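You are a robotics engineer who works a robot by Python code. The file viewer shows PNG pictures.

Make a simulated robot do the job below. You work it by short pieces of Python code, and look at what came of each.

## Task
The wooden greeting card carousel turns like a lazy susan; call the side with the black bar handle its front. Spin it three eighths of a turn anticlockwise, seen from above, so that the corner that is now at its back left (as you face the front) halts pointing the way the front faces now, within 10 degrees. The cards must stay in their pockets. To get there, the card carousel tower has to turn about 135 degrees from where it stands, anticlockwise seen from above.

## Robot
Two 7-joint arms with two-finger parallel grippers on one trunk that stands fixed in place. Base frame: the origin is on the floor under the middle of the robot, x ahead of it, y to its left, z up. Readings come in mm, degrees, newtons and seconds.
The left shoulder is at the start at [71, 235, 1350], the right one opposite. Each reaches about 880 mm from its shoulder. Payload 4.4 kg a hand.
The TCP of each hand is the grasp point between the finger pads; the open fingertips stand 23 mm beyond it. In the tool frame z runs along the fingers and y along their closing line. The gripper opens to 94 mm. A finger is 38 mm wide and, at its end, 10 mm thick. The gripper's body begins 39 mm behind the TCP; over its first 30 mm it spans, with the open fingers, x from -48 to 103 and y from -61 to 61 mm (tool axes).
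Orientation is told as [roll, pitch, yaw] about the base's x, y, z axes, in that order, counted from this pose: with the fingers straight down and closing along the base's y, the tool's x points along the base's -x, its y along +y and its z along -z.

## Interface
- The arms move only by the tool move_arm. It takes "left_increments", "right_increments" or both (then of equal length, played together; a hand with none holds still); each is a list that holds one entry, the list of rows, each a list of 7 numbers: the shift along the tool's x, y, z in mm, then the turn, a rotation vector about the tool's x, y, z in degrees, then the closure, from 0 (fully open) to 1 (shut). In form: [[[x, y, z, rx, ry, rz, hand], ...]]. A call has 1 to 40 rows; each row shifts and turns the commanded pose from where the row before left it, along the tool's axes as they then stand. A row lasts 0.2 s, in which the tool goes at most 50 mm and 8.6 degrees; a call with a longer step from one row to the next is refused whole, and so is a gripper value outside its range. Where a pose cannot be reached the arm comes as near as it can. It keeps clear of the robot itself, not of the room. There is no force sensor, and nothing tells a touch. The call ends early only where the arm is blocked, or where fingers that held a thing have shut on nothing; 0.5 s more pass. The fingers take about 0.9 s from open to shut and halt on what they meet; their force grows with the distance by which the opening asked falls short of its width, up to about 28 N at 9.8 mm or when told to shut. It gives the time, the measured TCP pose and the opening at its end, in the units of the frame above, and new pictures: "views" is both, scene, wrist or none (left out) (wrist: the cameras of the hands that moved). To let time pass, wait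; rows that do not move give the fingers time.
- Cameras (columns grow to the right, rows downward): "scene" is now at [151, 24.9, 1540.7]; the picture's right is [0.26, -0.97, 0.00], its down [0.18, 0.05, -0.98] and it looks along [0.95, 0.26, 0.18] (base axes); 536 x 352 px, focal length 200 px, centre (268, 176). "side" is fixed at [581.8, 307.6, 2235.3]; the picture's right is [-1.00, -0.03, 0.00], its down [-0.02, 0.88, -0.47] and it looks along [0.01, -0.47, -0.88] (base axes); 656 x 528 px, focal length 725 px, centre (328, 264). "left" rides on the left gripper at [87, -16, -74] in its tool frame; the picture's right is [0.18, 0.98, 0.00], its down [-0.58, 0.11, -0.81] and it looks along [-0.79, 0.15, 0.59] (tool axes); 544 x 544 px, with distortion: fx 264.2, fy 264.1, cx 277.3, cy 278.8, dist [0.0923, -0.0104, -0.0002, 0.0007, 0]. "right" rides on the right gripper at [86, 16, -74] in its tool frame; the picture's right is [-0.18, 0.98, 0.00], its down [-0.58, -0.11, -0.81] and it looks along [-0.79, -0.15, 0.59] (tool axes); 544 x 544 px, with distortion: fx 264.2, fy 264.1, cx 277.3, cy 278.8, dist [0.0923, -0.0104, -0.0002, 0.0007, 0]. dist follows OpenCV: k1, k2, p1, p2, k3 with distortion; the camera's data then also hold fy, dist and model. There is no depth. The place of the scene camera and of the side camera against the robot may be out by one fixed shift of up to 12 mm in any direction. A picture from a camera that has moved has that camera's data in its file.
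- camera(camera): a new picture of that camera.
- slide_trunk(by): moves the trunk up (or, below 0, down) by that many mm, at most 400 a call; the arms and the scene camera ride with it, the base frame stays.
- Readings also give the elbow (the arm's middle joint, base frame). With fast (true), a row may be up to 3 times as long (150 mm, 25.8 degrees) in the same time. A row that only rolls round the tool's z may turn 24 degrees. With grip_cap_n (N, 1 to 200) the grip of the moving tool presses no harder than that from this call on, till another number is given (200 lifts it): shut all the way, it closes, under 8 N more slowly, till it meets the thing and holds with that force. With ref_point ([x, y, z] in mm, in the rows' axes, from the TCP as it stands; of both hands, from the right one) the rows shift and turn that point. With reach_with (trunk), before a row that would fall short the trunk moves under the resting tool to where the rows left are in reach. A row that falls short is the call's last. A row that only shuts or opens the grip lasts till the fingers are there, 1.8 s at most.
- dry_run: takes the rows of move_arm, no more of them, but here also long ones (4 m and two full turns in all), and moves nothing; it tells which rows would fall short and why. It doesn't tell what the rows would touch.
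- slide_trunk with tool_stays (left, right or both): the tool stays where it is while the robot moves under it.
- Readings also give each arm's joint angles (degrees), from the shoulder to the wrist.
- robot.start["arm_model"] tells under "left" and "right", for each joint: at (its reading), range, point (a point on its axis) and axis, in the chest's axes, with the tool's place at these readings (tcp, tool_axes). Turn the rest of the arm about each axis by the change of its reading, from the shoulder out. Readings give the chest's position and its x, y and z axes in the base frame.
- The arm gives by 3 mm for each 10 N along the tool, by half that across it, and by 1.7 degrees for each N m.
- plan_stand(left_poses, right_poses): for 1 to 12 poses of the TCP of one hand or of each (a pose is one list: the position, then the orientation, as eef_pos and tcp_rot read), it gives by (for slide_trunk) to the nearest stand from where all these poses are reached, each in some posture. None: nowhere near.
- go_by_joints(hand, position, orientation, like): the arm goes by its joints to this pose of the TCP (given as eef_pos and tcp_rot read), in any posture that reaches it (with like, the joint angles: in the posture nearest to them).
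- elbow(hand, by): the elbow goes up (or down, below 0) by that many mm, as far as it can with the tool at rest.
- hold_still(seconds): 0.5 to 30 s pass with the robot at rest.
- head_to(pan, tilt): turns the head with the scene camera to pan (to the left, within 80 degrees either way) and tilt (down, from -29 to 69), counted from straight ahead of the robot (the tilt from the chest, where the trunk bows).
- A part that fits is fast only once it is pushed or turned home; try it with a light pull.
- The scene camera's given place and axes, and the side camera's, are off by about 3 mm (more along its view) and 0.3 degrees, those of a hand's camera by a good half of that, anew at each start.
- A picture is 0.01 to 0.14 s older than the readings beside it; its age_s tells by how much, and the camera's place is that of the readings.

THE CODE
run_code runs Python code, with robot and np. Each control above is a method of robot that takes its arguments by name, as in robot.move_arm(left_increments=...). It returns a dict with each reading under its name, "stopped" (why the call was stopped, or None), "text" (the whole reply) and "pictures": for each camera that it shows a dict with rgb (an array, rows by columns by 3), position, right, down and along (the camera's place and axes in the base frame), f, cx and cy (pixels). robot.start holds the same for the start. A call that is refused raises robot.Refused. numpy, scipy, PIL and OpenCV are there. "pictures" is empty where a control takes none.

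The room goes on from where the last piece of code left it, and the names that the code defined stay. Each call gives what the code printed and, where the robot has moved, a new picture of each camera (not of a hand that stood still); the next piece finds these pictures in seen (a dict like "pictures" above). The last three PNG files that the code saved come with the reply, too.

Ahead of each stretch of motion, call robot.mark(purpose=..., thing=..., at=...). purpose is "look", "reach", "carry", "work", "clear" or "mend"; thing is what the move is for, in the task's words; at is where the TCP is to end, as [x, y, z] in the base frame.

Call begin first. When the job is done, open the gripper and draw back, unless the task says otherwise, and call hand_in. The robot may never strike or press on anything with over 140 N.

Request:
begin()

```text
The code runs in /workdir/runs/start0.
clock: 0.0
left_eef_pos: [308.1, 82.7, 1554.3]
left_tcp_rot: [-0.2, 0.0, 0.0]
left_grip_width: 93.8
left_joint angles: [117.3, 55.7, -47.8, 110.7, -40.9, 112.1, -80.8]
left_elbow: [337.8, 392.5, 1567.4]
right_eef_pos: [366.7, -130.3, 1590.2]
right_tcp_rot: [0.1, 0.0, 0.0]
right_grip_width: 93.5
right_joint angles: [123.4, 63.4, -60.7, 100.7, -42.7, 115.2, -99.4]
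right_elbow: [297.6, -428.7, 1585.9]
trunk travel left (down, up): [-328.0, 60.0]
chest position: [30.5, -0.7, 1320.3]
chest axes: [[1.0, 0.0, -0.0058], [0.0, 1.0, 0.0], [0.0058, 0.0, 1.0]]
head pan, tilt: [15.1, -10.6]
at 0 s; pictures: scene, right, left, side
```

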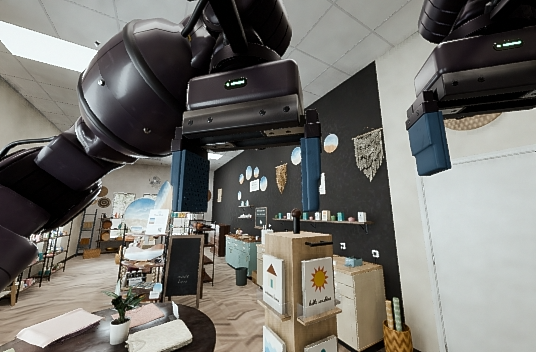

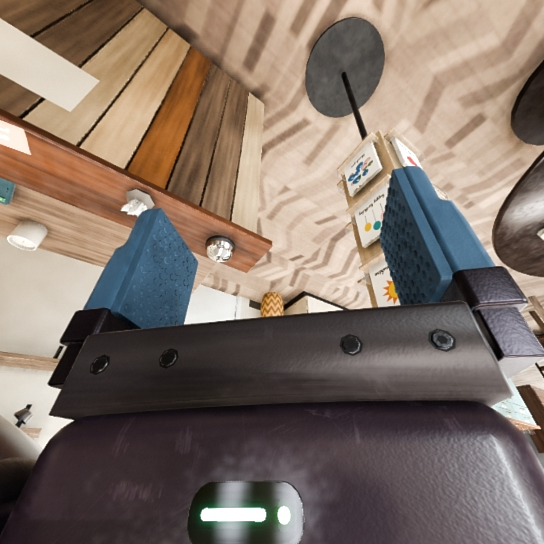

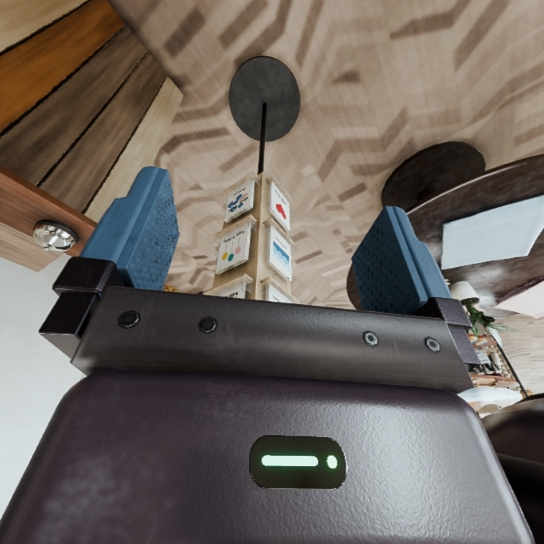

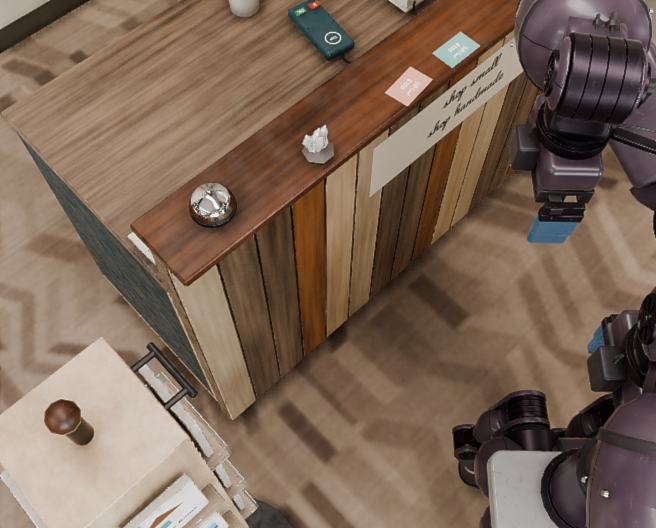

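```python
import cv2, json
from PIL import Image
s=robot.start
print({k:v for k,v in s.items() if k not in('pictures','text')})
for k,p in s['pictures'].items():
    print(k,{a:b for a,b in p.items() if a!='rgb'})
def crop(p,box,sc,name):
    im=Image.fromarray(np.asarray(p['rgb']).astype(np.uint8)).crop(box)
    im=im.resize((im.width*sc,im.height*sc),Image.BICUBIC); im.save(name)
crop(s['pictures']['side'],(0,310,280,528),4,'a.png')
crop(s['pictures']['scene'],(230,190,370,352),6,'b.png')
```

```text
{'stopped': None, 'clock': 0.0, 'left_eef_pos': [308.1, 82.7, 1554.3], 'left_tcp_rot': [-0.2, 0.0, 0.0], 'left_grip_width': 93.8, 'left_joint angles': [117.3, 55.7, -47.8, 110.7, -40.9, 112.1, -80.8], 'left_elbow': [337.8, 392.5, 1567.4], 'right_eef_pos': [366.7, -130.3, 1590.2], 'right_tcp_rot': [0.1, 0.0, 0.0], 'right_grip_width': 93.5, 'right_joint angles': [123.4, 63.4, -60.7, 100.7, -42.7, 115.2, -99.4], 'right_elbow': [297.6, -428.7, 1585.9], 'trunk travel left (down, up)': [-328.0, 60.0], 'chest position': [30.5, -0.7, 1320.3], 'chest axes': [[1.0, 0.0, -0.0058], [0.0, 1.0, 0.0], [0.0058, 0.0, 1.0]], 'head pan, tilt': [15.1, -10.6], 'arm_model': {'left': {'at': [117.26, 55.7, -47.84, 110.67, -40.89, 112.07, -80.84], 'range': [[-66.0, 170.0], [-23.0, 147.0], [-147.0, 147.0], [2.0, 144.0], [-164.0, 164.0], [-115.0, 115.0], [-172.0, 172.0]], 'point': [[20.0, 170.8, 0.0], [39.4, 235.4, 30.4], [117.6, 290.3, 89.6], [303.1, 393.3, 246.5], [308.4, 297.8, 310.5], [273.3, 82.9, 398.8], [273.7, 82.8, 343.8]], 'axis': [[0.0, -0.9553, -0.2955], [-0.458, -0.2627, 0.8493], [-0.6956, -0.489, -0.5264], [0.711, -0.3636, -0.6019], [0.1492, 0.9145, -0.3761], [0.9873, -0.1586, 0.006], [-0.0059, 0.0013, 1.0]], 'slides': [False, False, False, False, False, False, False], 'tcp': [274.3,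 82.7, 236.8], 'tool_axes': [[-1.0, -0.0006, -0.0059], [-0.0006, 1.0, -0.0013], [0.0059, -0.0013, -1.0]]}, 'right': {'at': [123.4, 63.4, -60.72, 100.65, -42.75, 115.16, -99.37], 'range': [[-66.0, 170.0], [-23.0, 147.0], [-147.0, 147.0], [2.0, 144.0], [-164.0, 164.0], [-115.0, 115.0], [-172.0, 172.0]], 'point': [[20.0, -170.8, 0.0], [38.2, -234.8, 32.4], [103.1, -299.6, 97.2], [262.6, -425.5, 265.7], [298.2, -340.1, 334.1], [332.3, -130.3, 434.4], [332.6, -130.2, 379.4]], 'axis': [[0.0, -0.9553, 0.2955], [0.5505, -0.2467, -0.7975], [0.5777, -0.5771, 0.5773], [-0.775, -0.1656, 0.6099], [0.1452, 0.8926, 0.4268], [-0.9866, 0.163, -0.0053], [0.0055, 0.0009, -1.0]], 'slides': [False, False, False, False, False, False, False], 'tcp': [333.2, -130.2, 272.4], 'tool_axes': [[-1.0, 0.0003, -0.0055], [0.0003, 1.0, 0.0009], [0.0055, 0.0009, -1.0]]}}}
scene {'position': array([ 151. ,   24.9, 1540.7]), 'right': array([ 0.2603, -0.9655,  0.    ]), 'down': array([ 0.178 ,  0.048 , -0.9829]), 'along': array([0.949 , 0.2558, 0.1843]), 'f': 199.9, 'cx': 268.0, 'cy': 176.0, 'age_s': 0.031}
right {'position': array([ 279.6, -114.6, 1664.7]), 'right': array([1.855e-01, 9.827e-01, 3.000e-04]), 'down': array([ 0.5814, -0.11  ,  0.8061]), 'along': array([ 0.7922, -0.1493, -0.5916]), 'f': 264.2, 'cx': 277.3, 'cy': 278.8, 'fy': 264.1, 'dist': array([ 0.0923, -0.0104, -0.0002,  0.0007,  0.    ]), 'model': 'radial', 'age_s': 0.052}
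left {'position': array([ 220.8,   68.1, 1630.4]), 'right': array([-0.185 ,  0.9828, -0.0013]), 'down': array([0.5818, 0.1106, 0.8057]), 'along': array([ 0.792 ,  0.1482, -0.5922]), 'f': 264.2, 'cx': 277.3, 'cy': 278.8, 'fy': 264.1, 'dist': array([ 0.0923, -0.0104, -0.0002,  0.0007,  0.    ]), 'model': 'radial', 'age_s': 0.04}
side {'position': array([ 581.8,  307.6, 2235.3]), 'right': array([-0.9997, -0.026 ,  0.    ]), 'down': array([-0.023,  0.884, -0.467]), 'along': array([ 0.0121, -0.4668, -0.8843]), 'f': 725.3, 'cx': 328.0, 'cy': 264.0, 'age_s': 0.029}
at 0 s; pictures: a.png, b.png
```

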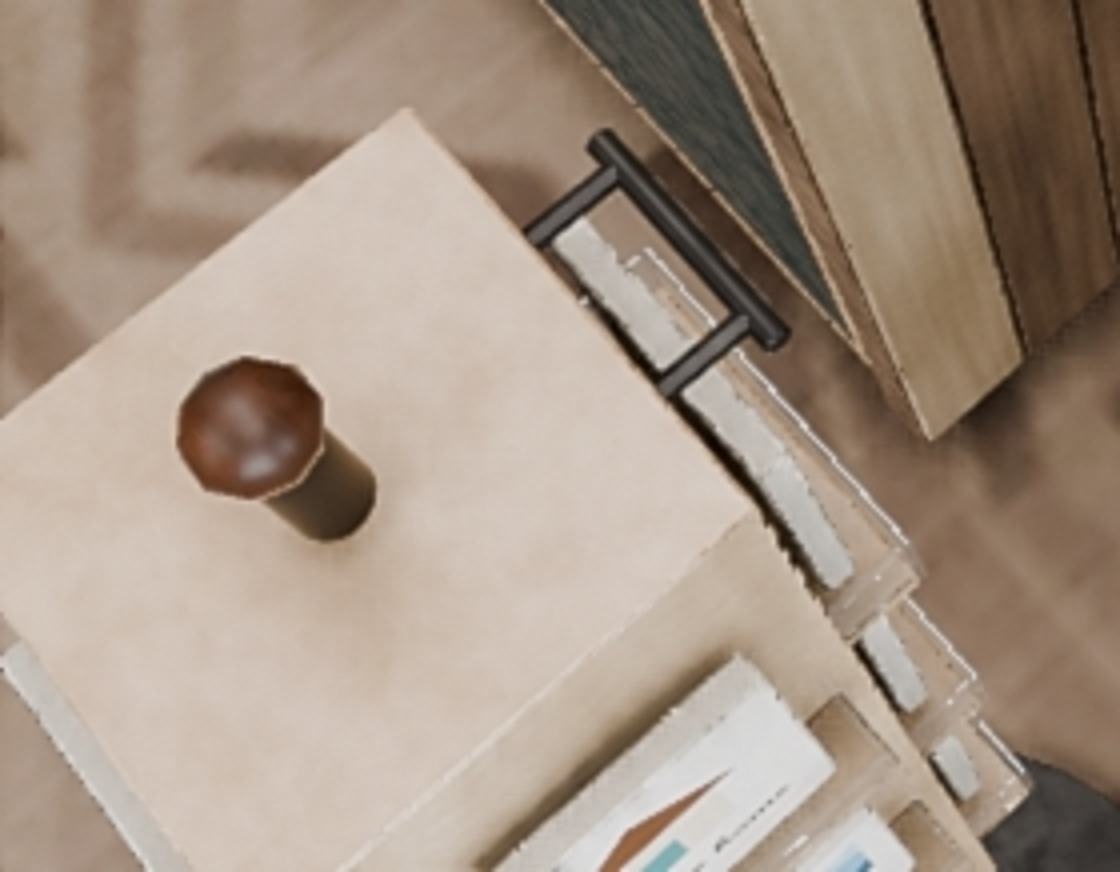

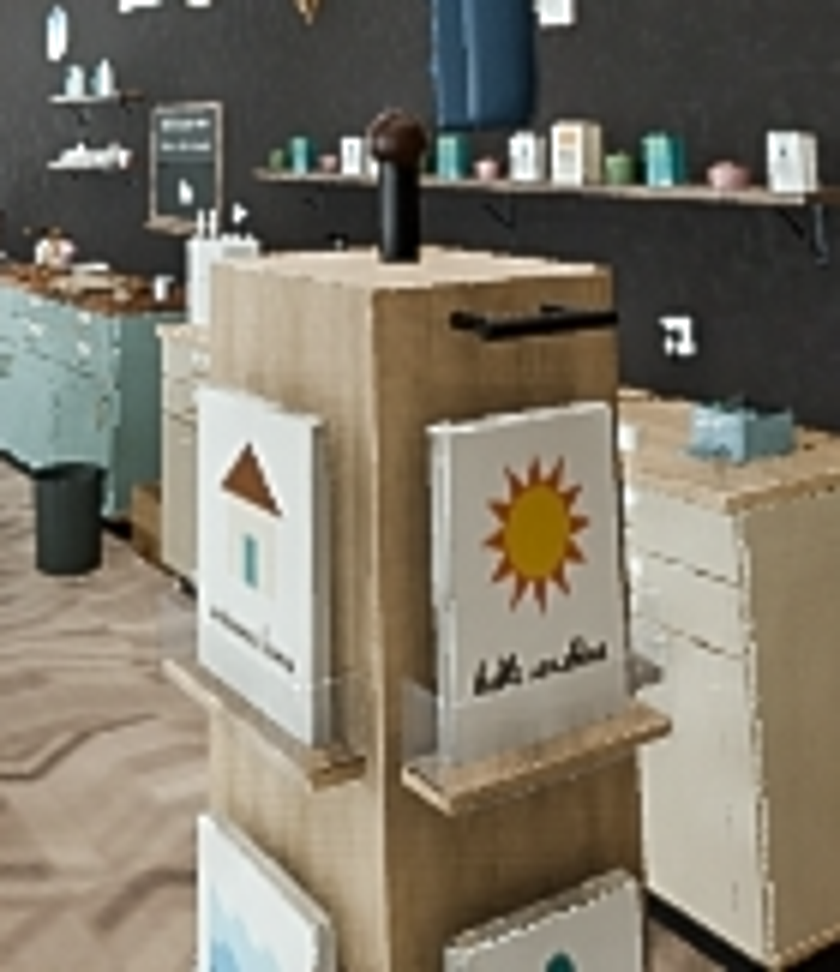

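```python
def ray(p,u,v):
    if 'dist' in p:
        K=np.array([[p['f'],0,p['cx']],[0,p['fy'],p['cy']],[0,0,1]])
        x,y=cv2.undistortPoints(np.array([[[u,v]]],float),K,np.array(p['dist']))[0,0]
    else:
        x=(u-p['cx'])/p['f'];y=(v-p['cy'])/p['f']
    d=np.array(p['along'])+x*np.array(p['right'])+y*np.array(p['down'])
    return np.array(p['position'],float),d/np.linalg.norm(d)
def tri(*rs):
    A=np.zeros((3,3));b=np.zeros(3)
    for o,d in rs:
        M=np.eye(3)-np.outer(d,d);A+=M;b+=M@o
    X=np.linalg.solve(A,b)
    return X,[float(np.linalg.norm(np.cross(X-o,d))) for o,d in rs]
def onz(r,z):
    o,d=r;return o+d*(z-o[2])/d[2]
def proj(p,X):
    X=np.atleast_2d(X)-np.array(p['position'])
    c=np.stack([X@np.array(p['right']),X@np.array(p['down']),X@np.array(p['along'])],1)
    if 'dist' in p:
        K=np.array([[p['f'],0,p['cx']],[0,p['fy'],p['cy']],[0,0,1]])
        return cv2.projectPoints(c,np.zeros(3),np.zeros(3),K,np.array(p['dist']))[0][:,0]
    return np.stack([p['cx']+p['f']*c[:,0]/c[:,2],p['cy']+p['f']*c[:,1]/c[:,2]],1)
P0=s['pictures']
sd=lambda x,y: ray(P0['side'],x/4,310+y/4)
sc=lambda x,y: ray(P0['scene'],230+x/6,190+y/6)
for n,a,b in [('near',(755,510),(375,290)),('right',(408,107),(611,267)),('knob',(251,428),(398,137)),('stem',(330,495),(400,259)),('hR',(600,140),(617,318)),('hL',(778,340),(482,329))]:
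    print(n,tri(sd(*a),sc(*b)))
crop(P0['left'],(180,40,340,310),4,'a.png')
crop(P0['right'],(290,0,450,320),3,'b.png')
```

```text
near (array([ 734.65225667,  113.08997248, 1471.18280736]), [2.4139083825641023, 2.413908382564173])
right (array([ 844.89557061,    2.44334716, 1473.70050198]), [2.324536027386888, 2.3245360273869498])
knob (array([ 845.29311649,  114.22380331, 1542.16978299]), [2.316558326844087, 2.3165583268441723])
stem (array([ 846.07733537,  114.10570218, 1475.4088358 ]), [1.4234568710877362, 1.423456871087841])
hR (array([ 794.67111729,    3.08362883, 1454.26478544]), [2.65814808012398, 2.6581480801238855])
hL (array([ 736.47287134,   63.1697971 , 1455.64997813]), [1.0296971904760301, 1.0296971904759495])
at 0 s; pictures: a.png, b.png
```

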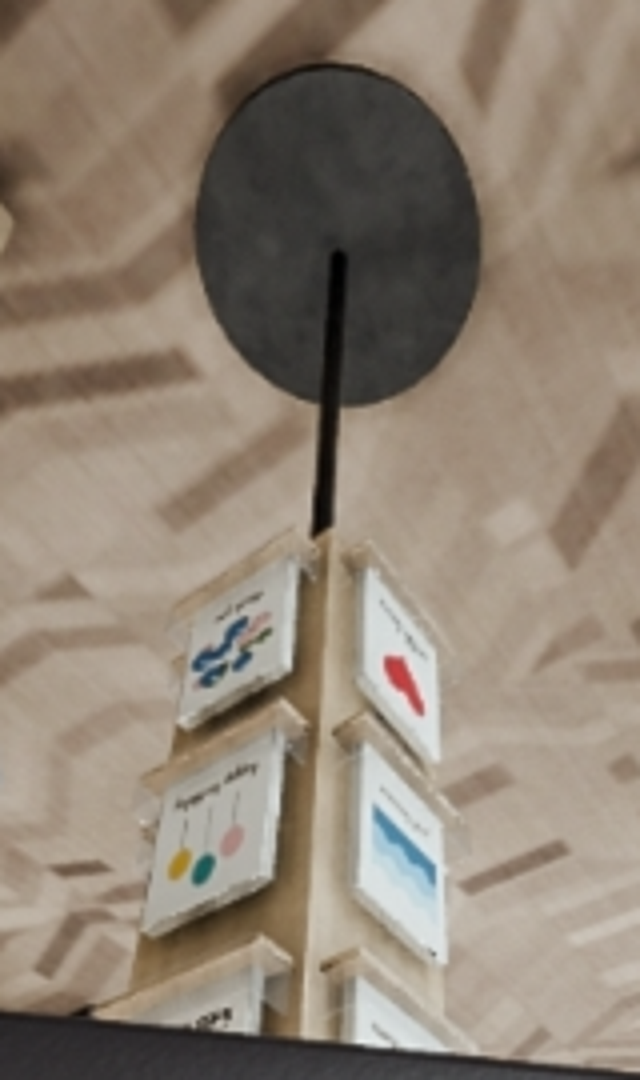

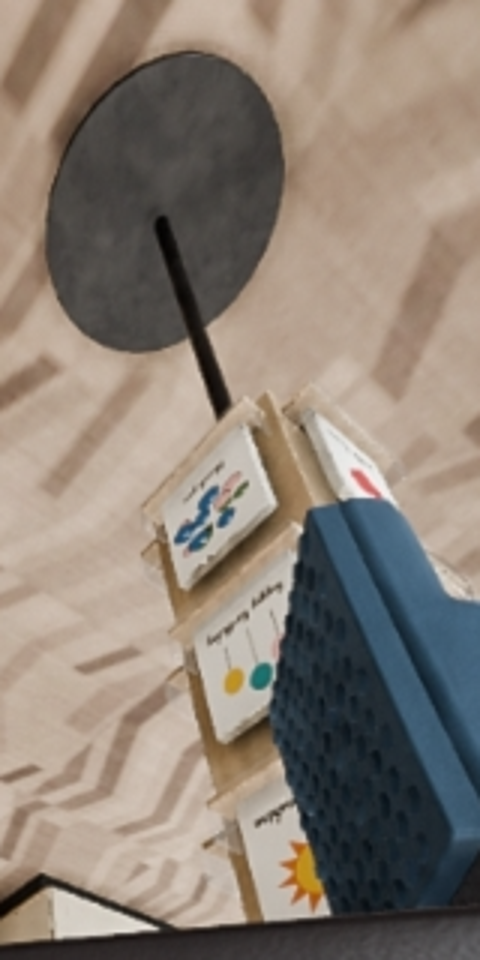

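```python
from scipy.spatial.transform import Rotation as Ro
C=np.array([845.3,113.5])
# pole foot from hand cameras
print(tri(ray(P0['left'],180+339/4,40+256/4),ray(P0['right'],290+161/3,220/3)))
print('near corner bottom',tri(ray(P0['left'],180+331/4,40+530/4),ray(P0['right'],290+269/3,392/3)))
print('card top L',tri(sd(738,655),sc(325,417)))
def az(a,r,z): return [C[0]+r*np.cos(np.radians(a)),C[1]+r*np.sin(np.radians(a)),z]
for nm,kw in [('R handle end horiz',dict(right_poses=[az(360,113,1455)+[0,-80,30]])),('L handle end',dict(left_poses=[az(360,113,1455)+[0,-60,0]])),('R handle down',dict(right_poses=[az(225,113,1465)+[0,0,-45]])),('L knob down',dict(left_poses=[az(225,0,1540)+[0,0,0]])),('L corner',dict(left_poses=[az(90,113,1455)+[0,-80,-90]])),('R push end',dict(right_poses=[[880,20,1455,0,-80,45]]))]:
    try: print(nm,robot.plan_stand(**kw)['text'])
    except Exception as e: print(nm,e)
```

```text
(array([840.27017693, 114.43522378,  30.25079632]), [0.7977301402868407, 0.79773014028675])
near corner bottom (array([731.66223268, 113.71485134, 815.87273653]), [0.44041602043295025, 0.4404160204327154])
card top L (array([ 746.58420701,  139.35846916, 1411.18170578]), [1.7009142455714528, 1.700914245571384])
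R handle end horiz by: None
L handle end by: None
R handle down by: None
L knob down by: None
L corner by: None
R push end by: None
at 0 s; pictures: scene, side
```

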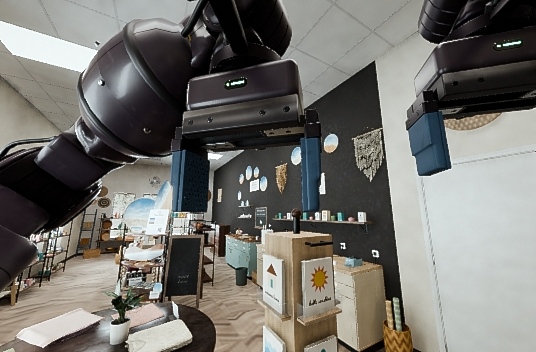

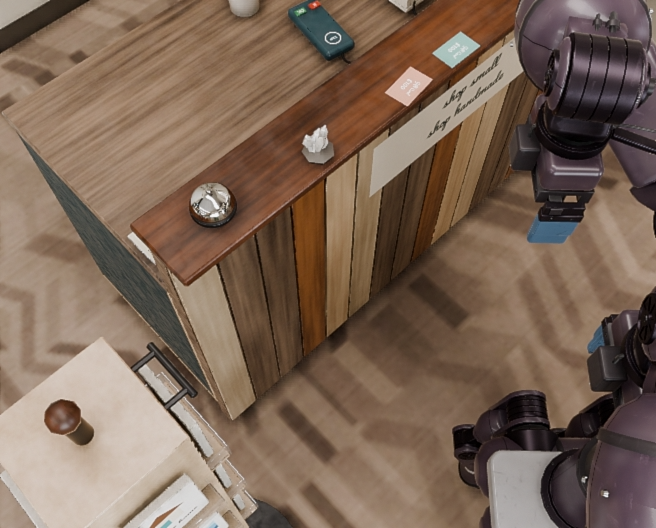

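```python
from scipy.optimize import least_squares
AM=s['arm_model']
R0=np.diag([-1.,1,-1])
def rpy2R(r): return Ro.from_euler('xyz',r,degrees=True).as_matrix()@R0
def R2rpy(R): return Ro.from_matrix(R@R0).as_euler('xyz',degrees=True)
chp=np.array(s['chest position']);chR=np.array(s['chest axes']).T
def fk(h,q,dz=0,pts=False):
    m=AM[h];R=np.eye(3);t=np.zeros(3);P=[]
    for i in range(7):
        a=np.array(m['axis'][i]);a=a/np.linalg.norm(a);p=np.array(m['point'][i])
        P.append(chR@(R@p+t)+chp+[0,0,dz])
        Ri=Ro.from_rotvec(a*np.radians(q[i]-m['at'][i])).as_matrix()
        t=t+R@(p-Ri@p);R=R@Ri
    pos=chR@(R@np.array(m['tcp'])+t)+chp+[0,0,dz]
    Rt=chR@R@np.array(m['tool_axes']).T
    return (pos,Rt,P) if pts else (pos,Rt)
def ik(h,p,R,q0,dz=0,w=0.003):
    rg=np.array(AM[h]['range']);q0=np.clip(q0,rg[:,0]+1.01,rg[:,1]-1.01)
    def f(q):
        a,B=fk(h,q,dz)
        return np.r_[a-p,3*np.degrees(Ro.from_matrix(B@R.T).as_rotvec()),w*(q-q0)]
    r=least_squares(f,q0,bounds=(rg[:,0]+1,rg[:,1]-1))
    return r.x,np.linalg.norm(r.fun[:3]),np.linalg.norm(r.fun[3:6])/3
np.set_printoptions(precision=1,suppress=True,linewidth=150)
for h in('left','right'):
    p,R,P=fk(h,AM[h]['at'],pts=True);print(p,R2rpy(R))
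    for e in (2,10,15,20,25,30,40):
        q=list(AM[h]['at']);q[3]=e
        p,R,P=fk(h,q,pts=True);print(e,np.linalg.norm(P[5]-P[1]),np.linalg.norm(p-P[5]))
def Rh(yaw,down,roll=0):
    # fingers along yaw, tipped down by 'down'; roll 0 = camera above
    z=np.array([np.cos(np.radians(yaw))*np.cos(np.radians(down)),np.sin(np.radians(yaw))*np.cos(np.radians(down)),-np.sin(np.radians(down))])
    x=np.array([0,0,1.])-z[2]*z;x/=np.linalg.norm(x);y=np.cross(z,x)
    return np.stack([x,y,z],1)@Ro.from_euler('z',roll,degrees=True).as_matrix()
for h in ('right','left'):
  for roll in (0,180):
    for p,yw in [([735,135,1455],10),([800,0,1455],30),([840,20,1455],35),([860,20,1455],35),([880,20,1455],35)]:
        print(h,roll,p,yw,robot.plan_stand(**{h+'_poses':[p+list(R2rpy(Rh(yw,5,roll)))]})['text'])
```

```text
[ 306.2   82.  1555.5] [-0.1 -0.   0. ]
2 720.9728155987254 162.00341888887755
10 722.7672697000237 162.00344301337765
15 722.1033037673794 162.00349575646095
20 720.0669229173892 162.00357601382314
25 716.6620187801268 162.0036817766024
30 711.895101468588 162.003810408861
40 698.314285515751 162.00412307254723
[ 365.3 -130.9 1590.8] [ 0.1  0.  -0. ]
2 720.9898832949123 162.00314680178073
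10 722.7838328183624 162.00317229099244
15 722.1195005667505 162.0032243279175
20 720.0827139197754 162.00330254528131
25 716.6773642610074 162.0034047783801
30 711.909961461863 162.00352820437337
40 698.3280537737935 162.0038245716303
right 0 [735, 135, 1455] 10 by: 0.0
right 0 [800, 0, 1455] 30 by: -200.0
right 0 [840, 20, 1455] 35 by: -200.0
right 0 [860, 20, 1455] 35 by: -200.0
right 0 [880, 20, 1455] 35 by: -200.0
right 180 [735, 135, 1455] 10 by: 0.0
right 180 [800, 0, 1455] 30 by: -200.0
right 180 [840, 20, 1455] 35 by: -200.0
right 180 [860, 20, 1455] 35 by: -200.0
right 180 [880, 20, 1455] 35 by: -200.0
left 0 [735, 135, 1455] 10 by: 0.0
left 0 [800, 0, 1455] 30 by: -200.0
left 0 [840, 20, 1455] 35 by: None
left 0 [860, 20, 1455] 35 by: None
left 0 [880, 20, 1455] 35 by: None
left 180 [735, 135, 1455] 10 by: 0.0
left 180 [800, 0, 1455] 30 by: -200.0
left 180 [840, 20, 1455] 35 by: None
left 180 [860, 20, 1455] 35 by: None
left 180 [880, 20, 1455] 35 by: None
at 0 s; pictures: scene, side
```

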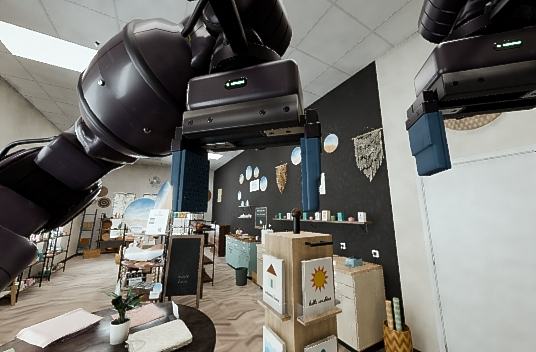

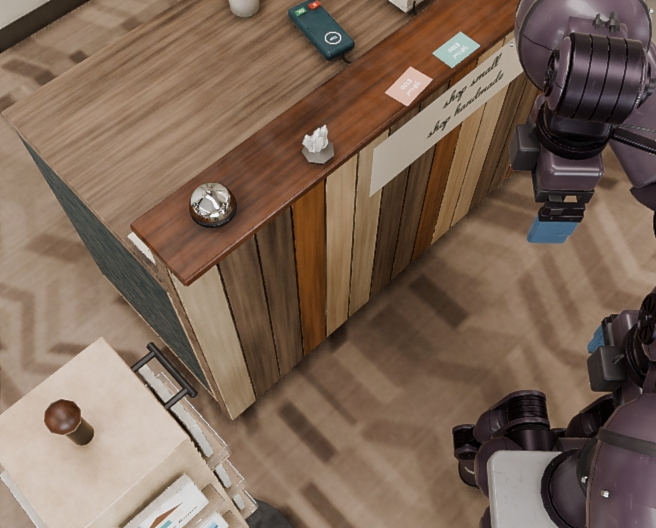

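```python
def rows_from(p0,Rc,poses,g):
    rows=[];p=np.array(p0,float);R=Rc
    for i,(pp,RR) in enumerate(poses):
        d=R.T@(np.array(pp)-p);rv=np.degrees(Ro.from_matrix(R.T@RR).as_rotvec())
        rows.append([*map(float,d),*map(float,rv),float(g[i] if hasattr(g,'__len__') else g)]);p=np.array(pp,float);R=RR
    return rows
pR=np.array(s['right_eef_pos']);RR0=rpy2R(s['right_tcp_rot'])
for roll in (180,90,-90,0):
  for p,yw in [([735,135,1455],10),([800,0,1455],30),([860,20,1455],35),([880,20,1455],35)]:
    R=Rh(yw,5,roll)
    r=robot.dry_run(right_increments=[rows_from(pR,RR0,[(p,R)],0)])
    print(roll,p,yw,r['text']);print('   ',ik('right',np.array(p),R,np.array(AM['right']['at'])))
```

```text
180 [735, 135, 1455] 10 every row is in reach
    (array([ 113.4,   23.3,  -89.9,   71.2, -150.4,   56.9,  -85.8]), np.float64(0.00020213338131490327), np.float64(0.00017035212778956823))
180 [800, 0, 1455] 30 every row is in reach
    (array([  92.5,   38.1,  -65.3,   71.4, -141.2,   28.2, -125.4]), np.float64(0.0001939545074175273), np.float64(0.00022815426699485897))
180 [860, 20, 1455] 35 every row is in reach
    (array([ 100.1,   28.8,  -78.1,   46.1,  -93.6,   11.7, -165. ]), np.float64(0.0005337951291929764), np.float64(0.00019036775755613644))
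180 [880, 20, 1455] 35 right hand would fall short: row 1 (row 1: joint 7 at its end (1 is at the shoulder); short by 13.0 mm and 2.0 degrees; another posture of the arm reaches the last pose; with reach_with the robot looks for a place from which the rows are in reach)
    (array([  99.9,   25.1,  -76.3,   39. ,  -89.9,   11.9, -171. ]), np.float64(4.456566760150379), np.float64(2.2417516923251317))
90 [735, 135, 1455] 10 every row is in reach
    (array([ 125.1,   21.2, -109.3,   71.1, -141.5,   49.3, -161.9]), np.float64(0.00022164615586045755), np.float64(0.0001116888423847779))
90 [800, 0, 1455] 30 every row is in reach
    (array([ 110.8,   40.6,  -99.1,   71.6, -157.5,   17.4, -171. ]), np.float64(0.0002473362121539686), np.float64(0.00019788004437423342))
90 [860, 20, 1455] 35 every row is in reach
    (array([ 110.9,   28.2, -107.6,   46. , -151. ,   -2.1, -171. ]), np.float64(0.0004962802296011858), np.float64(0.00023944052597219578))
90 [880, 20, 1455] 35 every row is in reach
    (array([ 111.6,   22. , -117.7,   34.3, -141.5,   -9.5, -171. ]), np.float64(0.0008270371865615342), np.float64(0.00027015142110625923))
-90 [735, 135, 1455] 10 every row is in reach
    (array([ 101.5,   21.1,  -70.1,   71. , -160.6,   62.6,  -10.2]), np.float64(0.00023205684312966126), np.float64(0.0002505850051847809))
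-90 [800, 0, 1455] 30 every row is in reach
    (array([  81.8,   30.1,  -42.3,   71. , -142.1,   37.3,  -56.5]), np.float64(0.00021956629899058), np.float64(0.0003018964864026599))
-90 [860, 20, 1455] 35 every row is in reach
    (array([  96.2,   27.4,  -66.9,   45.9, -101.3,   16.4,  -77.6]), np.float64(0.00039476937476083673), np.float64(0.00041166283510644204))
-90 [880, 20, 1455] 35 every row is in reach
    (array([ 100.1,   23.4,  -75.4,   34.3,  -68.3,   13.6, -103.9]), np.float64(0.00019561058438482932), np.float64(0.0001523088749319905))
0 [735, 135, 1455] 10 every row is in reach
    (array([  99. ,   20. ,  -65.9,   71. , -163. ,   63.5,   76.6]), np.float64(0.0003440368248825813), np.float64(0.0004642420944249541))
0 [800, 0, 1455] 30 every row is in reach
    (array([  74.6,   17.2,  -18.9,   70.6, -148.7,   46.6,   13.5]), np.float64(0.0002525622227123619), np.float64(0.00035870860610704146))
0 [860, 20, 1455] 35 every row is in reach
    (array([  89.5,   22.7,  -45.2,   45.7, -114.2,   25. ,    4.4]), np.float64(0.0006230556433820169), np.float64(0.0005734598973153228))
0 [880, 20, 1455] 35 every row is in reach
    (array([106.5,  23.7, -98.5,  34.4, -18.5,   8.4, -42. ]), np.float64(0.0001978999691164096), np.float64(0.000311856581274919))
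at 0 s; pictures: scene, side
```

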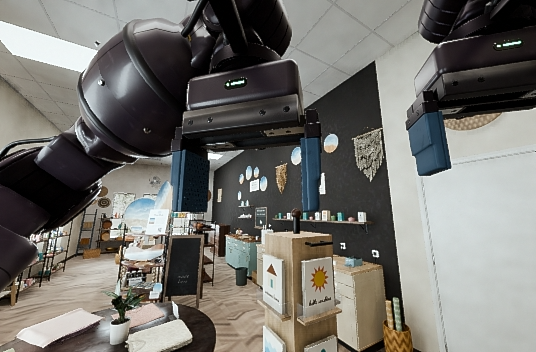

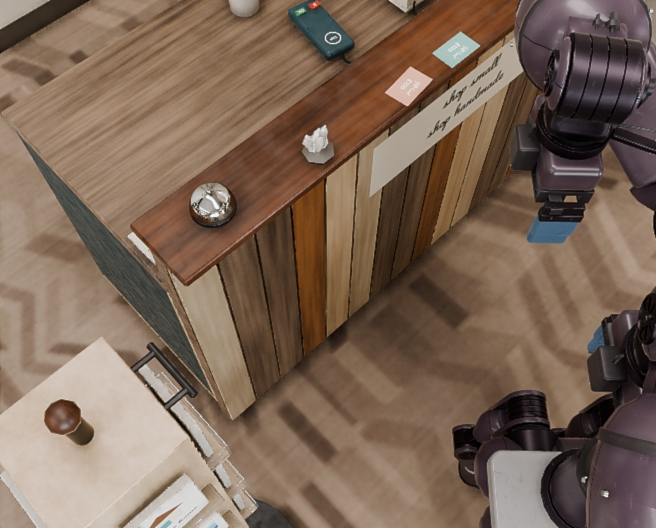

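```python
from scipy.spatial.transform import Slerp
C=np.array([843.,114.]);HW=78.
u2=lambda a: np.array([np.cos(np.radians(a)),np.sin(np.radians(a)),0.])
def push_pose(th,gap=0,z=1456,down=6,d0=50,d1=58,y0=-15,y1=27):
    f=th/135;yaw=y0+(y1-y0)*f;d=d0+(d1-d0)*f
    R=Rh(yaw,down,0);n=u2(135+th);t=u2(225+th)
    left=u2(yaw+90)
    tipc=np.r_[C,z]+(HW+gap+5*abs(left@n))*n+d*t   # centre of left fingertip
    return tipc-52*left-23*R[:,2],R
q0=np.array(AM['right']['at'])
pre=push_pose(0,gap=35)
print(pre[0],R2rpy(pre[1]))
for seed in ([99,20,-66,71,-163,63,76],[99,20,-66,71,17,-63,-104],[85,15,-40,71,17,-63,-104]):
    q,e,er=ik('right',*pre,np.array(seed,float));print('seed',q,e,er)
    qq=q.copy()
    for th in range(0,136,15):
        p,R=push_pose(th);qq,e,er=ik('right',p,R,qq);print('  ',th,p,qq,round(e,1),fk('right',qq,pts=True)[2][3])
    for f in np.linspace(0,1,6):
        p,R,P=fk('right',q0+(q-q0)*f,pts=True);print('   j',p,R[:,2]*10,P[5])
stroke=[push_pose(th) for th in range(0,136,15)]
for sg in (1,-1):
    app=[]
    for f in np.linspace(0,1,9)[1:]:
        app.append((pR+(pre[0]-pR)*f,Rh(-15*f,89.9+(6-89.9)*f,sg*180*(1-f))))
    print(sg,robot.dry_run(right_increments=[rows_from(pR,RR0,app+stroke,0)])['text'])
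    qq=q0.copy()
    for p,R in app+stroke:
        qq,e,er=ik('right',p,R,qq);print('  ',p,qq,round(e,1))
```

```text
[ 690.4  116.  1458.4] [  0.  84. 165.]
seed [ 104.2   15.9  -69.5   71.3 -163.    93.4   83.8] 5.017630328765944e-05 2.8064914022160945e-05
   0 [ 715.2   91.3 1458.4] [ 103.1   18.3  -69.9   70.2 -163.    89.7   83.1] 0.0 [ 435.  -187.7 1428.5]
   15 [ 716.7   62.7 1458.4] [ 100.8   24.4  -69.1   77.5 -162.6   86.    82.3] 0.0 [ 438.8 -230.7 1426. ]
   30 [ 725.6   34.9 1458.4] [  98.7   29.7  -68.3   81.8 -161.9   80.2   80.9] 0.0 [ 438.5 -268.  1422.1]
   45 [ 741.1    9.7 1458.4] [  96.7   33.9  -67.5   83.  -161.    72.6   78.9] 0.0 [ 435.8 -297.9 1417.5]
   60 [ 761.1  -11.5 1458.4] [  95.2   36.9  -66.9   81.9 -159.5   63.9   76.2] 0.0 [ 432.5 -319.3 1413. ]
   75 [ 786.   -27.8 1458.4] [  94.2   38.3  -66.6   78.  -157.1   54.1   72.7] 0.0 [ 430.6 -330.1 1409.5]
   90 [ 814.5  -38.  1458.4] [  94.1   38.1  -67.    71.3 -153.1   43.8   67.8] 0.0 [ 431.2 -328.7 1408.1]
   105 [ 845.   -41.1 1458.4] [  95.2   36.   -68.7   61.9 -145.8   32.8   60.4] 0.0 [ 434.1 -313.8 1410.6]
   120 [ 875.5  -36.8 1458.4] [  97.7   31.7  -72.5   48.8 -129.4   21.6   45.8] 0.0 [ 438.1 -282.1 1417.1]
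   135 [ 904.2  -25.2 1458.4] [ 96.4  20.3 -54.3  27.2 -99.4  20.5  -4.3] 0.0 [ 443.5 -215.3 1396.7]
   j [ 365.3 -130.9 1590.8] [ -0.   0. -10.] [ 365.3 -131.  1752.8]
   j [ 463.8  -82.3 1562.2] [ 2.5 -0.4 -9.7] [ 423.1  -75.7 1718.8]
   j [ 551.9  -37.  1532.3] [ 5.  -1.2 -8.6] [ 471.5  -17.8 1671.6]
   j [ 622.8    8.4 1504.2] [ 7.1 -2.  -6.7] [ 507.6   41.3 1613.3]
   j [ 670.6   58.1 1479.6] [ 8.7 -2.6 -4.1] [ 529.2  100.2 1546.8]
   j [ 690.4  116.  1458.4] [ 9.6 -2.6 -1. ] [ 534.8  157.6 1475.4]
seed [103.1  15.4 -67.7  71.3  15.3 -93.8 -97.4] 5.018411118431249e-05 2.7058228864671786e-05
   0 [ 715.2   91.3 1458.4] [102.   17.8 -67.8  70.1  15.1 -90.1 -98.3] 0.0 [ 436.5 -187.  1421. ]
   15 [ 716.7   62.7 1458.4] [ 99.5  23.9 -67.   77.5  15.7 -86.5 -99.2] 0.0 [ 440.6 -229.8 1417.7]
   30 [ 725.6   34.9 1458.4] [  97.3   29.1  -66.1   81.7   16.6  -80.7 -100.7] 0.0 [ 440.3 -267.1 1413.3]
   45 [ 741.1    9.7 1458.4] [  95.3   33.2  -65.2   83.    17.8  -73.1 -102.8] 0.0 [ 437.6 -296.9 1408.6]
   60 [ 761.1  -11.5 1458.4] [  93.8   36.2  -64.5   81.8   19.6  -64.4 -105.5] 0.0 [ 434.3 -318.3 1404.2]
   75 [ 786.   -27.8 1458.4] [  92.9   37.7  -64.2   77.9   22.2  -54.8 -109.1] 0.0 [ 432.3 -329.1 1401.2]
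   90 [ 814.5  -38.  1458.4] [  92.8   37.5  -64.6   71.3   26.4  -44.4 -114.1] 0.0 [ 432.7 -327.8 1400.5]
   105 [ 845.   -41.1 1458.4] [  94.1   35.5  -66.2   61.9   33.9  -33.6 -121.6] 0.0 [ 435.5 -313.2 1403.9]
   120 [ 875.5  -36.8 1458.4] [  96.6   31.3  -69.6   48.8   50.   -22.6 -136.3] 0.0 [ 439.3 -281.9 1411.1]
   135 [ 904.2  -25.2 1458.4] [ 100.6   24.   -77.3   31.3   90.1  -14.  -171. ] 3.1 [ 440.2 -228.6 1419.2]
   j [ 365.3 -130.9 1590.8] [ -0.   0. -10.] [ 365.3 -131.  1752.8]
   j [ 389.4   30.5 1601.4] [-2.1  6.6 -7.3] [ 423.   -75.7 1718.9]
   j [ 449.9  141.7 1654.5] [-1.3  9.9 -1.1] [ 471.5  -17.9 1671.8]
   j [ 564.   182.2 1669.9] [3.5 8.7 3.5] [ 507.8   41.1 1613.4]
   j [ 670.9  163.  1594.3] [8.7 3.9 2.9] [ 529.4  100.1 1546.8]
   j [ 690.4  116.  1458.4] [ 9.6 -2.6 -1. ] [ 534.8  157.7 1475.3]
seed [  95.6   11.1  -55.    71.     2.   -95.2 -107. ] 5.0127038274659785e-05 3.352657649953084e-05
   0 [ 715.2   91.3 1458.4] [  94.6   13.5  -54.7   69.9    2.3  -91.5 -107.8] 0.0 [ 441.8 -176.6 1371.5]
   15 [ 716.7   62.7 1458.4] [  91.5   19.   -53.4   77.2    4.2  -88.3 -109.6] 0.0 [ 446.9 -217.3 1362.6]
   30 [ 725.6   34.9 1458.4] [  88.9   23.8  -52.    81.4    6.5  -82.9 -111.7] 0.0 [ 447.6 -252.9 1355.3]
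   45 [ 741.1    9.7 1458.4] [  86.8   27.7  -50.6   82.7    9.3  -75.7 -114.1] 0.0 [ 445.6 -281.8 1349.8]
   60 [ 761.1  -11.5 1458.4] [  85.3   30.6  -49.5   81.5   12.7  -67.5 -117.1] 0.0 [ 442.6 -303.  1346.5]
   75 [ 786.   -27.8 1458.4] [  84.7   32.2  -48.8   77.6   16.8  -58.3 -121.1] 0.0 [ 440.5 -314.3 1346.5]
   90 [ 814.5  -38.  1458.4] [  85.3   32.5  -48.8   71.    22.3  -48.5 -126.5] 0.0 [ 440.3 -314.5 1350.6]
   105 [ 845.   -41.1 1458.4] [  87.2   31.1  -49.8   61.6   30.5  -38.3 -134.4] 0.0 [ 442.3 -302.2 1359.8]
   120 [ 875.5  -36.8 1458.4] [  90.5   27.6  -51.5   48.6   44.9  -28.4 -148.8] 0.0 [ 445.1 -273.9 1373.7]
   135 [ 904.2  -25.2 1458.4] [ 100.6   24.   -77.3   31.3   90.1  -14.  -171. ] 3.1 [ 440.2 -228.6 1419.2]
   j [ 365.3 -130.9 1590.8] [ -0.   0. -10.] [ 365.3 -131.  1752.8]
   j [ 391.4   33.8 1603.1] [-1.9  6.7 -7.2] [ 422.1  -74.8 1719.4]
   j [ 447.6  143.1 1662.4] [-1.4  9.9 -0.6] [ 470.6  -17.  1672.3]
   j [ 558.   177.3 1686.2] [3.1 8.4 4.5] [ 507.3   41.5 1613.8]
   j [ 667.7  155.9 1610.2] [8.5 3.4 3.9] [ 529.4  100.  1546.9]
   j [ 690.4  116.  1458.4] [ 9.6 -2.6 -1. ] [ 534.8  157.7 1475.4]
1 right hand would fall short: row 4, 5, 6, 7, 8, 9, 10, 11, 12, 13, 14, 15, 16, 17, 18 (row 4: joint 7 at its end (1 is at the shoulder); short by 33.0 mm and 15.0 degrees; another posture of the arm reaches the last pose; with reach_with the robot looks for a place from which the rows are in reach)
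   [ 407.2  -99.5 1573.7] [ 120.7   58.5  -59.1  100.6  -57.1  112.  -121.5] 0.0
   [ 447.6  -68.7 1557.3] [ 119.1   53.9  -59.9  100.6  -71.   108.4 -143.4] 0.0
   [ 488.1  -37.9 1540.8] [ 118.8   49.6  -63.4  100.1  -84.1  104.  -164.8] 0.0
   [ 528.6   -7.1 1524.3] [ 135.9   48.1  -91.5  103.5  -90.    82.3 -171. ] 13.1
   [ 569.    23.6 1507.8] [ 169.    22.3 -144.6  105.6  -91.6   30.8 -171. ] 16.9
   [ 609.5   54.4 1491.4] [ 164.6   15.  -146.   101.4 -111.6   32.7 -171. ] 17.8
   [ 650.    85.2 1474.9] [ 158.3   10.7 -146.    97.1 -131.6   39.6 -171. ] 23.1
   [ 690.4  116.  1458.4] [ 151.     9.5 -146.    91.4 -151.5   42.6 -171. ] 27.8
   [ 715.2   91.3 1458.4] [ 146.7   13.8 -146.    88.5 -158.3   40.2 -171. ] 21.9
   [ 716.7   62.7 1458.4] [ 145.8   17.5 -146.    90.  -163.    39.2 -171. ] 15.8
   [ 725.6   34.9 1458.4] [ 144.7   19.8 -146.    90.3 -163.    40.  -171. ] 16.1
   [ 741.1    9.7 1458.4] [ 142.8   21.6 -146.    88.7 -163.    39.6 -171. ] 17.7
   [ 761.1  -11.5 1458.4] [ 140.5   22.9 -146.    85.5 -163.    37.7 -171. ] 19.6
   [ 786.   -27.8 1458.4] [ 137.6   23.5 -146.    80.2 -163.    34.1 -171. ] 21.0
   [ 814.5  -38.  1458.4] [ 134.2   23.2 -146.    72.8 -163.    28.8 -171. ] 21.6
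   [ 845.   -41.1 1458.4] [ 130.1   21.9 -146.    63.2 -163.    21.7 -171. ] 21.3
   [ 875.5  -36.8 1458.4] [ 125.    19.4 -146.    50.4 -163.    12.3 -171. ] 20.1
   [ 904.2  -25.2 1458.4] [ 116.8   14.7 -146.    29.3 -163.    -2.6 -171. ] 17.7
-1 every row is in reach
   [ 407.2  -99.5 1573.7] [126.2  60.7 -67.4 100.8 -54.5 107.6 -79.7] 0.0
   [ 447.6  -68.7 1557.3] [128.1  57.2 -73.  100.8 -65.6 100.2 -56.8] 0.0
   [ 488.1  -37.9 1540.8] [129.1  52.8 -77.9 100.3 -77.   93.9 -31.5] 0.0
   [ 528.6   -7.1 1524.3] [128.9  47.5 -82.   98.7 -89.2  89.4  -4.7] 0.0
   [ 569.    23.6 1507.8] [ 127.5   41.4  -85.1   95.6 -102.2   87.2   22.6] 0.0
   [ 609.5   54.4 1491.4] [ 124.8   34.5  -87.2   90.4 -115.9   86.9   49.1] 0.0
   [ 650.    85.2 1474.9] [ 121.1   26.9  -88.6   82.7 -130.    87.4   73.9] 0.0
   [ 690.4  116.  1458.4] [ 117.    18.4  -89.7   71.5 -144.    86.8   97.1] 0.0
   [ 715.2   91.3 1458.4] [ 115.6   20.6  -90.4   70.3 -144.9   83.3   96.1] 0.0
   [ 716.7   62.7 1458.4] [ 114.6   27.   -90.4   77.7 -146.6   79.3   96.6] 0.0
   [ 725.6   34.9 1458.4] [ 113.2   32.5  -90.5   81.9 -148.4   73.3   96.1] 0.0
   [ 741.1    9.7 1458.4] [ 111.6   36.8  -90.5   83.2 -150.    65.8   94.8] 0.0
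   [ 761.1  -11.5 1458.4] [ 109.9   39.8  -90.4   82.1 -151.1   57.2   92.9] 0.0
   [ 786.   -27.8 1458.4] [ 108.3   41.1  -90.5   78.1 -151.3   47.5   90.3] 0.0
   [ 814.5  -38.  1458.4] [ 107.1   40.6  -90.9   71.5 -149.8   37.    86.8] 0.0
   [ 845.   -41.1 1458.4] [ 106.8   37.9  -92.9   62.  -145.1   25.6   81.8] 0.0
   [ 875.5  -36.8 1458.4] [ 109.4   32.1 -102.9   48.9 -131.5   11.4   75.7] 0.0
   [ 904.2  -25.2 1458.4] [ 98.5  21.6 -65.5  27.3 -89.1  17.6  -3.6] 0.0
at 0 s; pictures: scene, side
```

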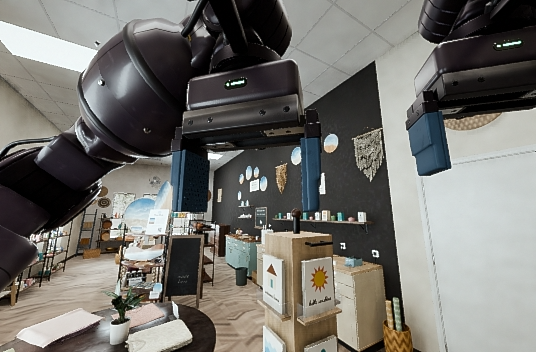

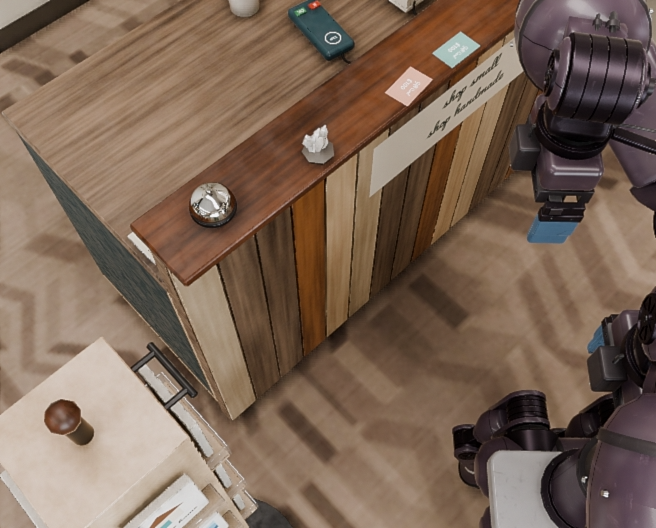

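```python
def ease(N,a=0.2,b=0.25):
    t=(np.arange(N)+.5)/N;v=np.minimum(1,np.minimum(t/a,(1-t)/b));return np.cumsum(v)/v.sum()
pre=push_pose(0,gap=40)
B=[pR,np.array([570,-135,1570.]),np.array([600,110,1465.]),pre[0]]
bez=lambda B,f:(1-f)**3*B[0]+3*f*(1-f)**2*B[1]+3*f*f*(1-f)*B[2]+f**3*B[3]
app=[(bez(B,f),Rh(-15*f,89.9+(6-89.9)*f,-180*(1-f))) for f in ease(30,.15,.2)]
rows=rows_from(pR,RR0,app,0);A=np.array(rows)
print(np.linalg.norm(A[:,:3],axis=1).max(),np.linalg.norm(A[:,3:6],axis=1).max())
box=np.array([[x,y,z] for x in(-48,0,50,110) for y in(-61,0,61) for z in(-39,-75,-110)]+[[x,y,z] for x in(-50,50) for y in(-50,50) for z in(-160,-210)]+[[0,y,23] for y in(-52,52)])
Lp=np.array(s['left_eef_pos'])+box@rpy2R(s['left_tcp_rot']).T
print([int(np.min(np.linalg.norm((p+box@R.T)[:,None]-Lp[None],axis=2))) for p,R in app])
print([int(np.min(np.linalg.norm((p+box@R.T)[:,:2]-C,axis=1))) for p,R in app])
print(robot.dry_run(right_increments=[rows])['text'])
```

```text
21.866090816190656 8.56189226383193
[89, 85, 79, 65, 50, 30, 35, 45, 44, 31, 34, 33, 29, 48, 50, 43, 34, 53, 64, 77, 82, 92, 106, 118, 120, 124, 129, 134, 136, 138]
[463, 454, 441, 425, 405, 389, 374, 362, 342, 323, 305, 290, 271, 251, 233, 218, 207, 198, 192, 189, 187, 186, 173, 162, 152, 144, 138, 133, 131, 130]
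every row is in reach
at 0 s; pictures: scene, side
```

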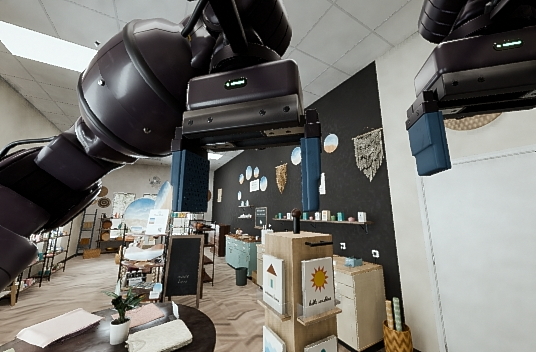

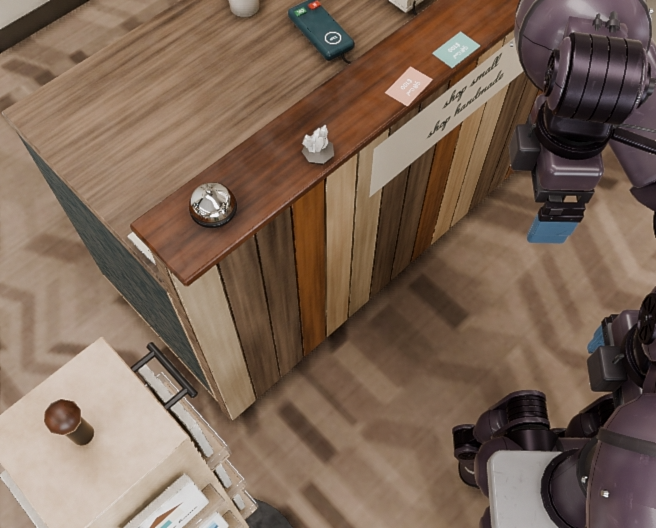

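```python
B=[pR,np.array([650,-170,1560.]),np.array([630,40,1480.]),pre[0]]
app=[(bez(B,f),Rh(-15*f,89.9+(6-89.9)*f**1.15,-180*(1-f))) for f in ease(31,.15,.2)]
rows=rows_from(pR,RR0,app,0);A=np.array(rows)
print(np.linalg.norm(A[:,:3],axis=1).max(),np.linalg.norm(A[:,3:6],axis=1).max())
print([int(np.min(np.linalg.norm((p+box@R.T)[:,None]-Lp[None],axis=2))) for p,R in app])
print([int(np.min(np.linalg.norm((p+box@R.T)[:,:2]-C,axis=1))) for p,R in app])
print(robot.dry_run(right_increments=[rows+rows_from(*app[-1],[push_pose(t) for t in (0,25,50,70,90,105,120,128,135)],0)])['text'])
```

```text
26.88403712759525 8.237847709183969
[90, 88, 82, 75, 62, 58, 72, 88, 93, 86, 84, 95, 93, 90, 94, 104, 94, 81, 78, 89, 100, 102, 106, 119, 130, 129, 131, 133, 135, 137, 138]
[462, 452, 436, 416, 394, 375, 360, 347, 330, 312, 295, 267, 243, 221, 203, 188, 177, 168, 164, 162, 162, 165, 165, 155, 146, 140, 136, 133, 131, 130, 130]
every row is in reach
at 0 s; pictures: scene, side
```

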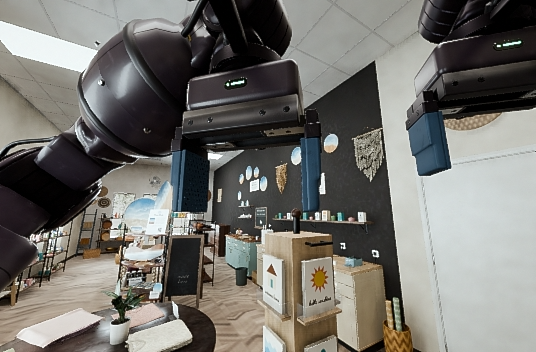

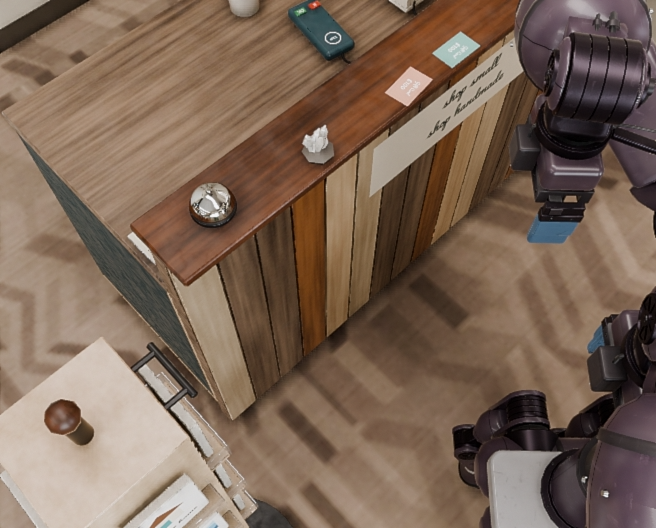

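```python
robot.mark(purpose="reach",thing="greeting card carousel",at=[float(v) for v in pre[0]])
r=robot.move_arm(right_increments=[rows]);print(r['text'])
cmd=app[-1]
```

```text
clock: 6.5
left_eef_pos: [307.9, 83.1, 1554.3]
left_tcp_rot: [-0.2, 0.0, 0.0]
left_grip_width: 93.8
left_joint angles: [117.2, 55.7, -47.8, 110.7, -40.9, 112.0, -80.8]
left_elbow: [337.8, 392.5, 1567.4]
right_eef_pos: [686.7, 120.6, 1458.2]
right_tcp_rot: [2.2, 83.9, 167.1]
right_grip_width: 93.5
right_joint angles: [126.9, 16.9, -104.5, 71.8, -130.6, 80.1, 105.3]
right_elbow: [375.7, -137.8, 1550.5]
right joints allow a turn about the tool's z of: [90.0, -90.0]
trunk travel left (down, up): [-328.0, 60.0]
chest position: [30.0, -1.1, 1320.7]
chest axes: [[1.0, 0.0, -0.0054], [0.0, 1.0, -0.0003], [0.0054, 0.0003, 1.0]]
head pan, tilt: [15.1, -10.6]
at 6 s; pictures: scene, right, side
```

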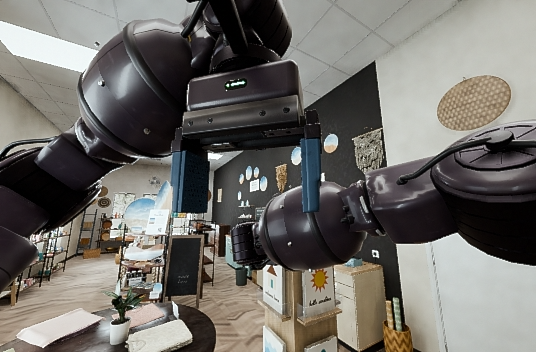

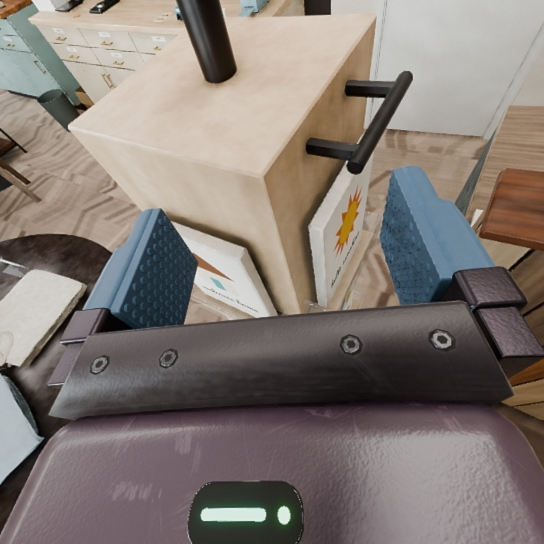

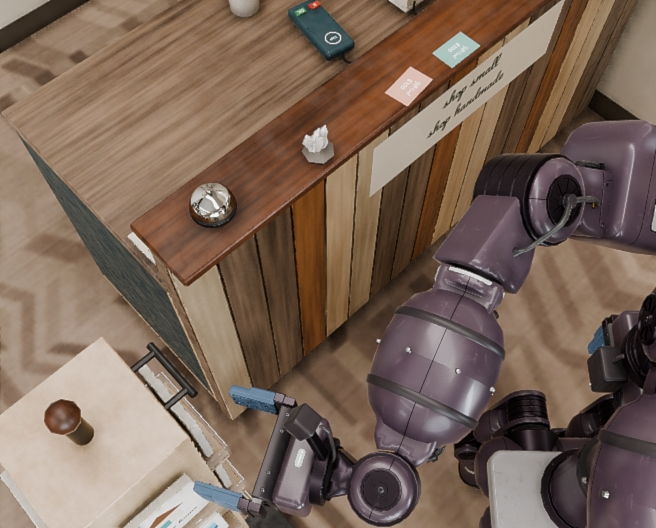

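```python
P1=dict(seen)
print({a:b for a,b in P1['right'].items() if a!='rgb'})
crop(P1['right'],(50,0,430,330),3,'a.png')
crop(P1['side'],(100,310,380,528),4,'b.png')
obs_r={180:(263,177.5),270:(376,14),90:(68,127)}
for a,uv in obs_r.items(): print(a,onz(ray(P1['right'],*uv),1472))
print(tri(ray(P1['right'],263,177.5),sd(755,510)),tri(ray(P1['right'],376,14),sd(408,107)))
print(tri(ray(P1['right'],355,167),sd(778,340)),tri(ray(P1['right'],406,76),sd(600,140)))
p=np.array(r['right_eef_pos']);R=rpy2R(r['right_tcp_rot'])
tips=np.array([[x,y,23] for y in(-57,-47,47,57) for x in(19,-19)])
print((proj(P1['side'],p+tips@R.T)-[100,310])*4);print((proj(P1['right'],p+tips@R.T)-[50,0])*3)
```

```text
{'position': array([ 619.3,  122.7, 1552.6]), 'right': array([-0.3, -0.9, -0.2]), 'down': array([-0.8,  0.3, -0.5]), 'along': array([ 0.5,  0. , -0.9]), 'f': 264.2, 'cx': 277.3, 'cy': 278.8, 'fy': 264.1, 'dist': array([ 0.1, -0. , -0. ,  0. ,  0. ]), 'model': 'radial', 'age_s': 0.046}
180 [ 723.3  114.4 1472. ]
270 [ 827.7   12.1 1472. ]
90 [ 826.  217. 1472.]
(array([ 735.9,  113.4, 1462.3]), [0.07539621141610583, 0.07539621141611057]) (array([ 847.9,    1.3, 1464.2]), [0.12391693030246852, 0.1239169303024472])
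(array([ 738.3,   61.4, 1445.9]), [0.153067801644835, 0.1530678016447671]) (array([ 795.7,    3.6, 1448.9]), [0.2586030863985345, 0.2586030863985448])
[[362.  717.5]
 [400.1 748.7]
 [376.4 679. ]
 [413.7 711.6]
 [503.9 338.2]
 [534.2 382.9]
 [516.7 304.1]
 [546.3 349.9]]
[[ 288.3  626.7]
 [ 407.2  786.6]
 [ 351.2  617.9]
 [ 457.3  780.5]
 [1007.6  509.2]
 [ 973.4  713.8]
 [1091.3  493.2]
 [1036.7  705.2]]
at 6 s; pictures: a.png, b.png
```

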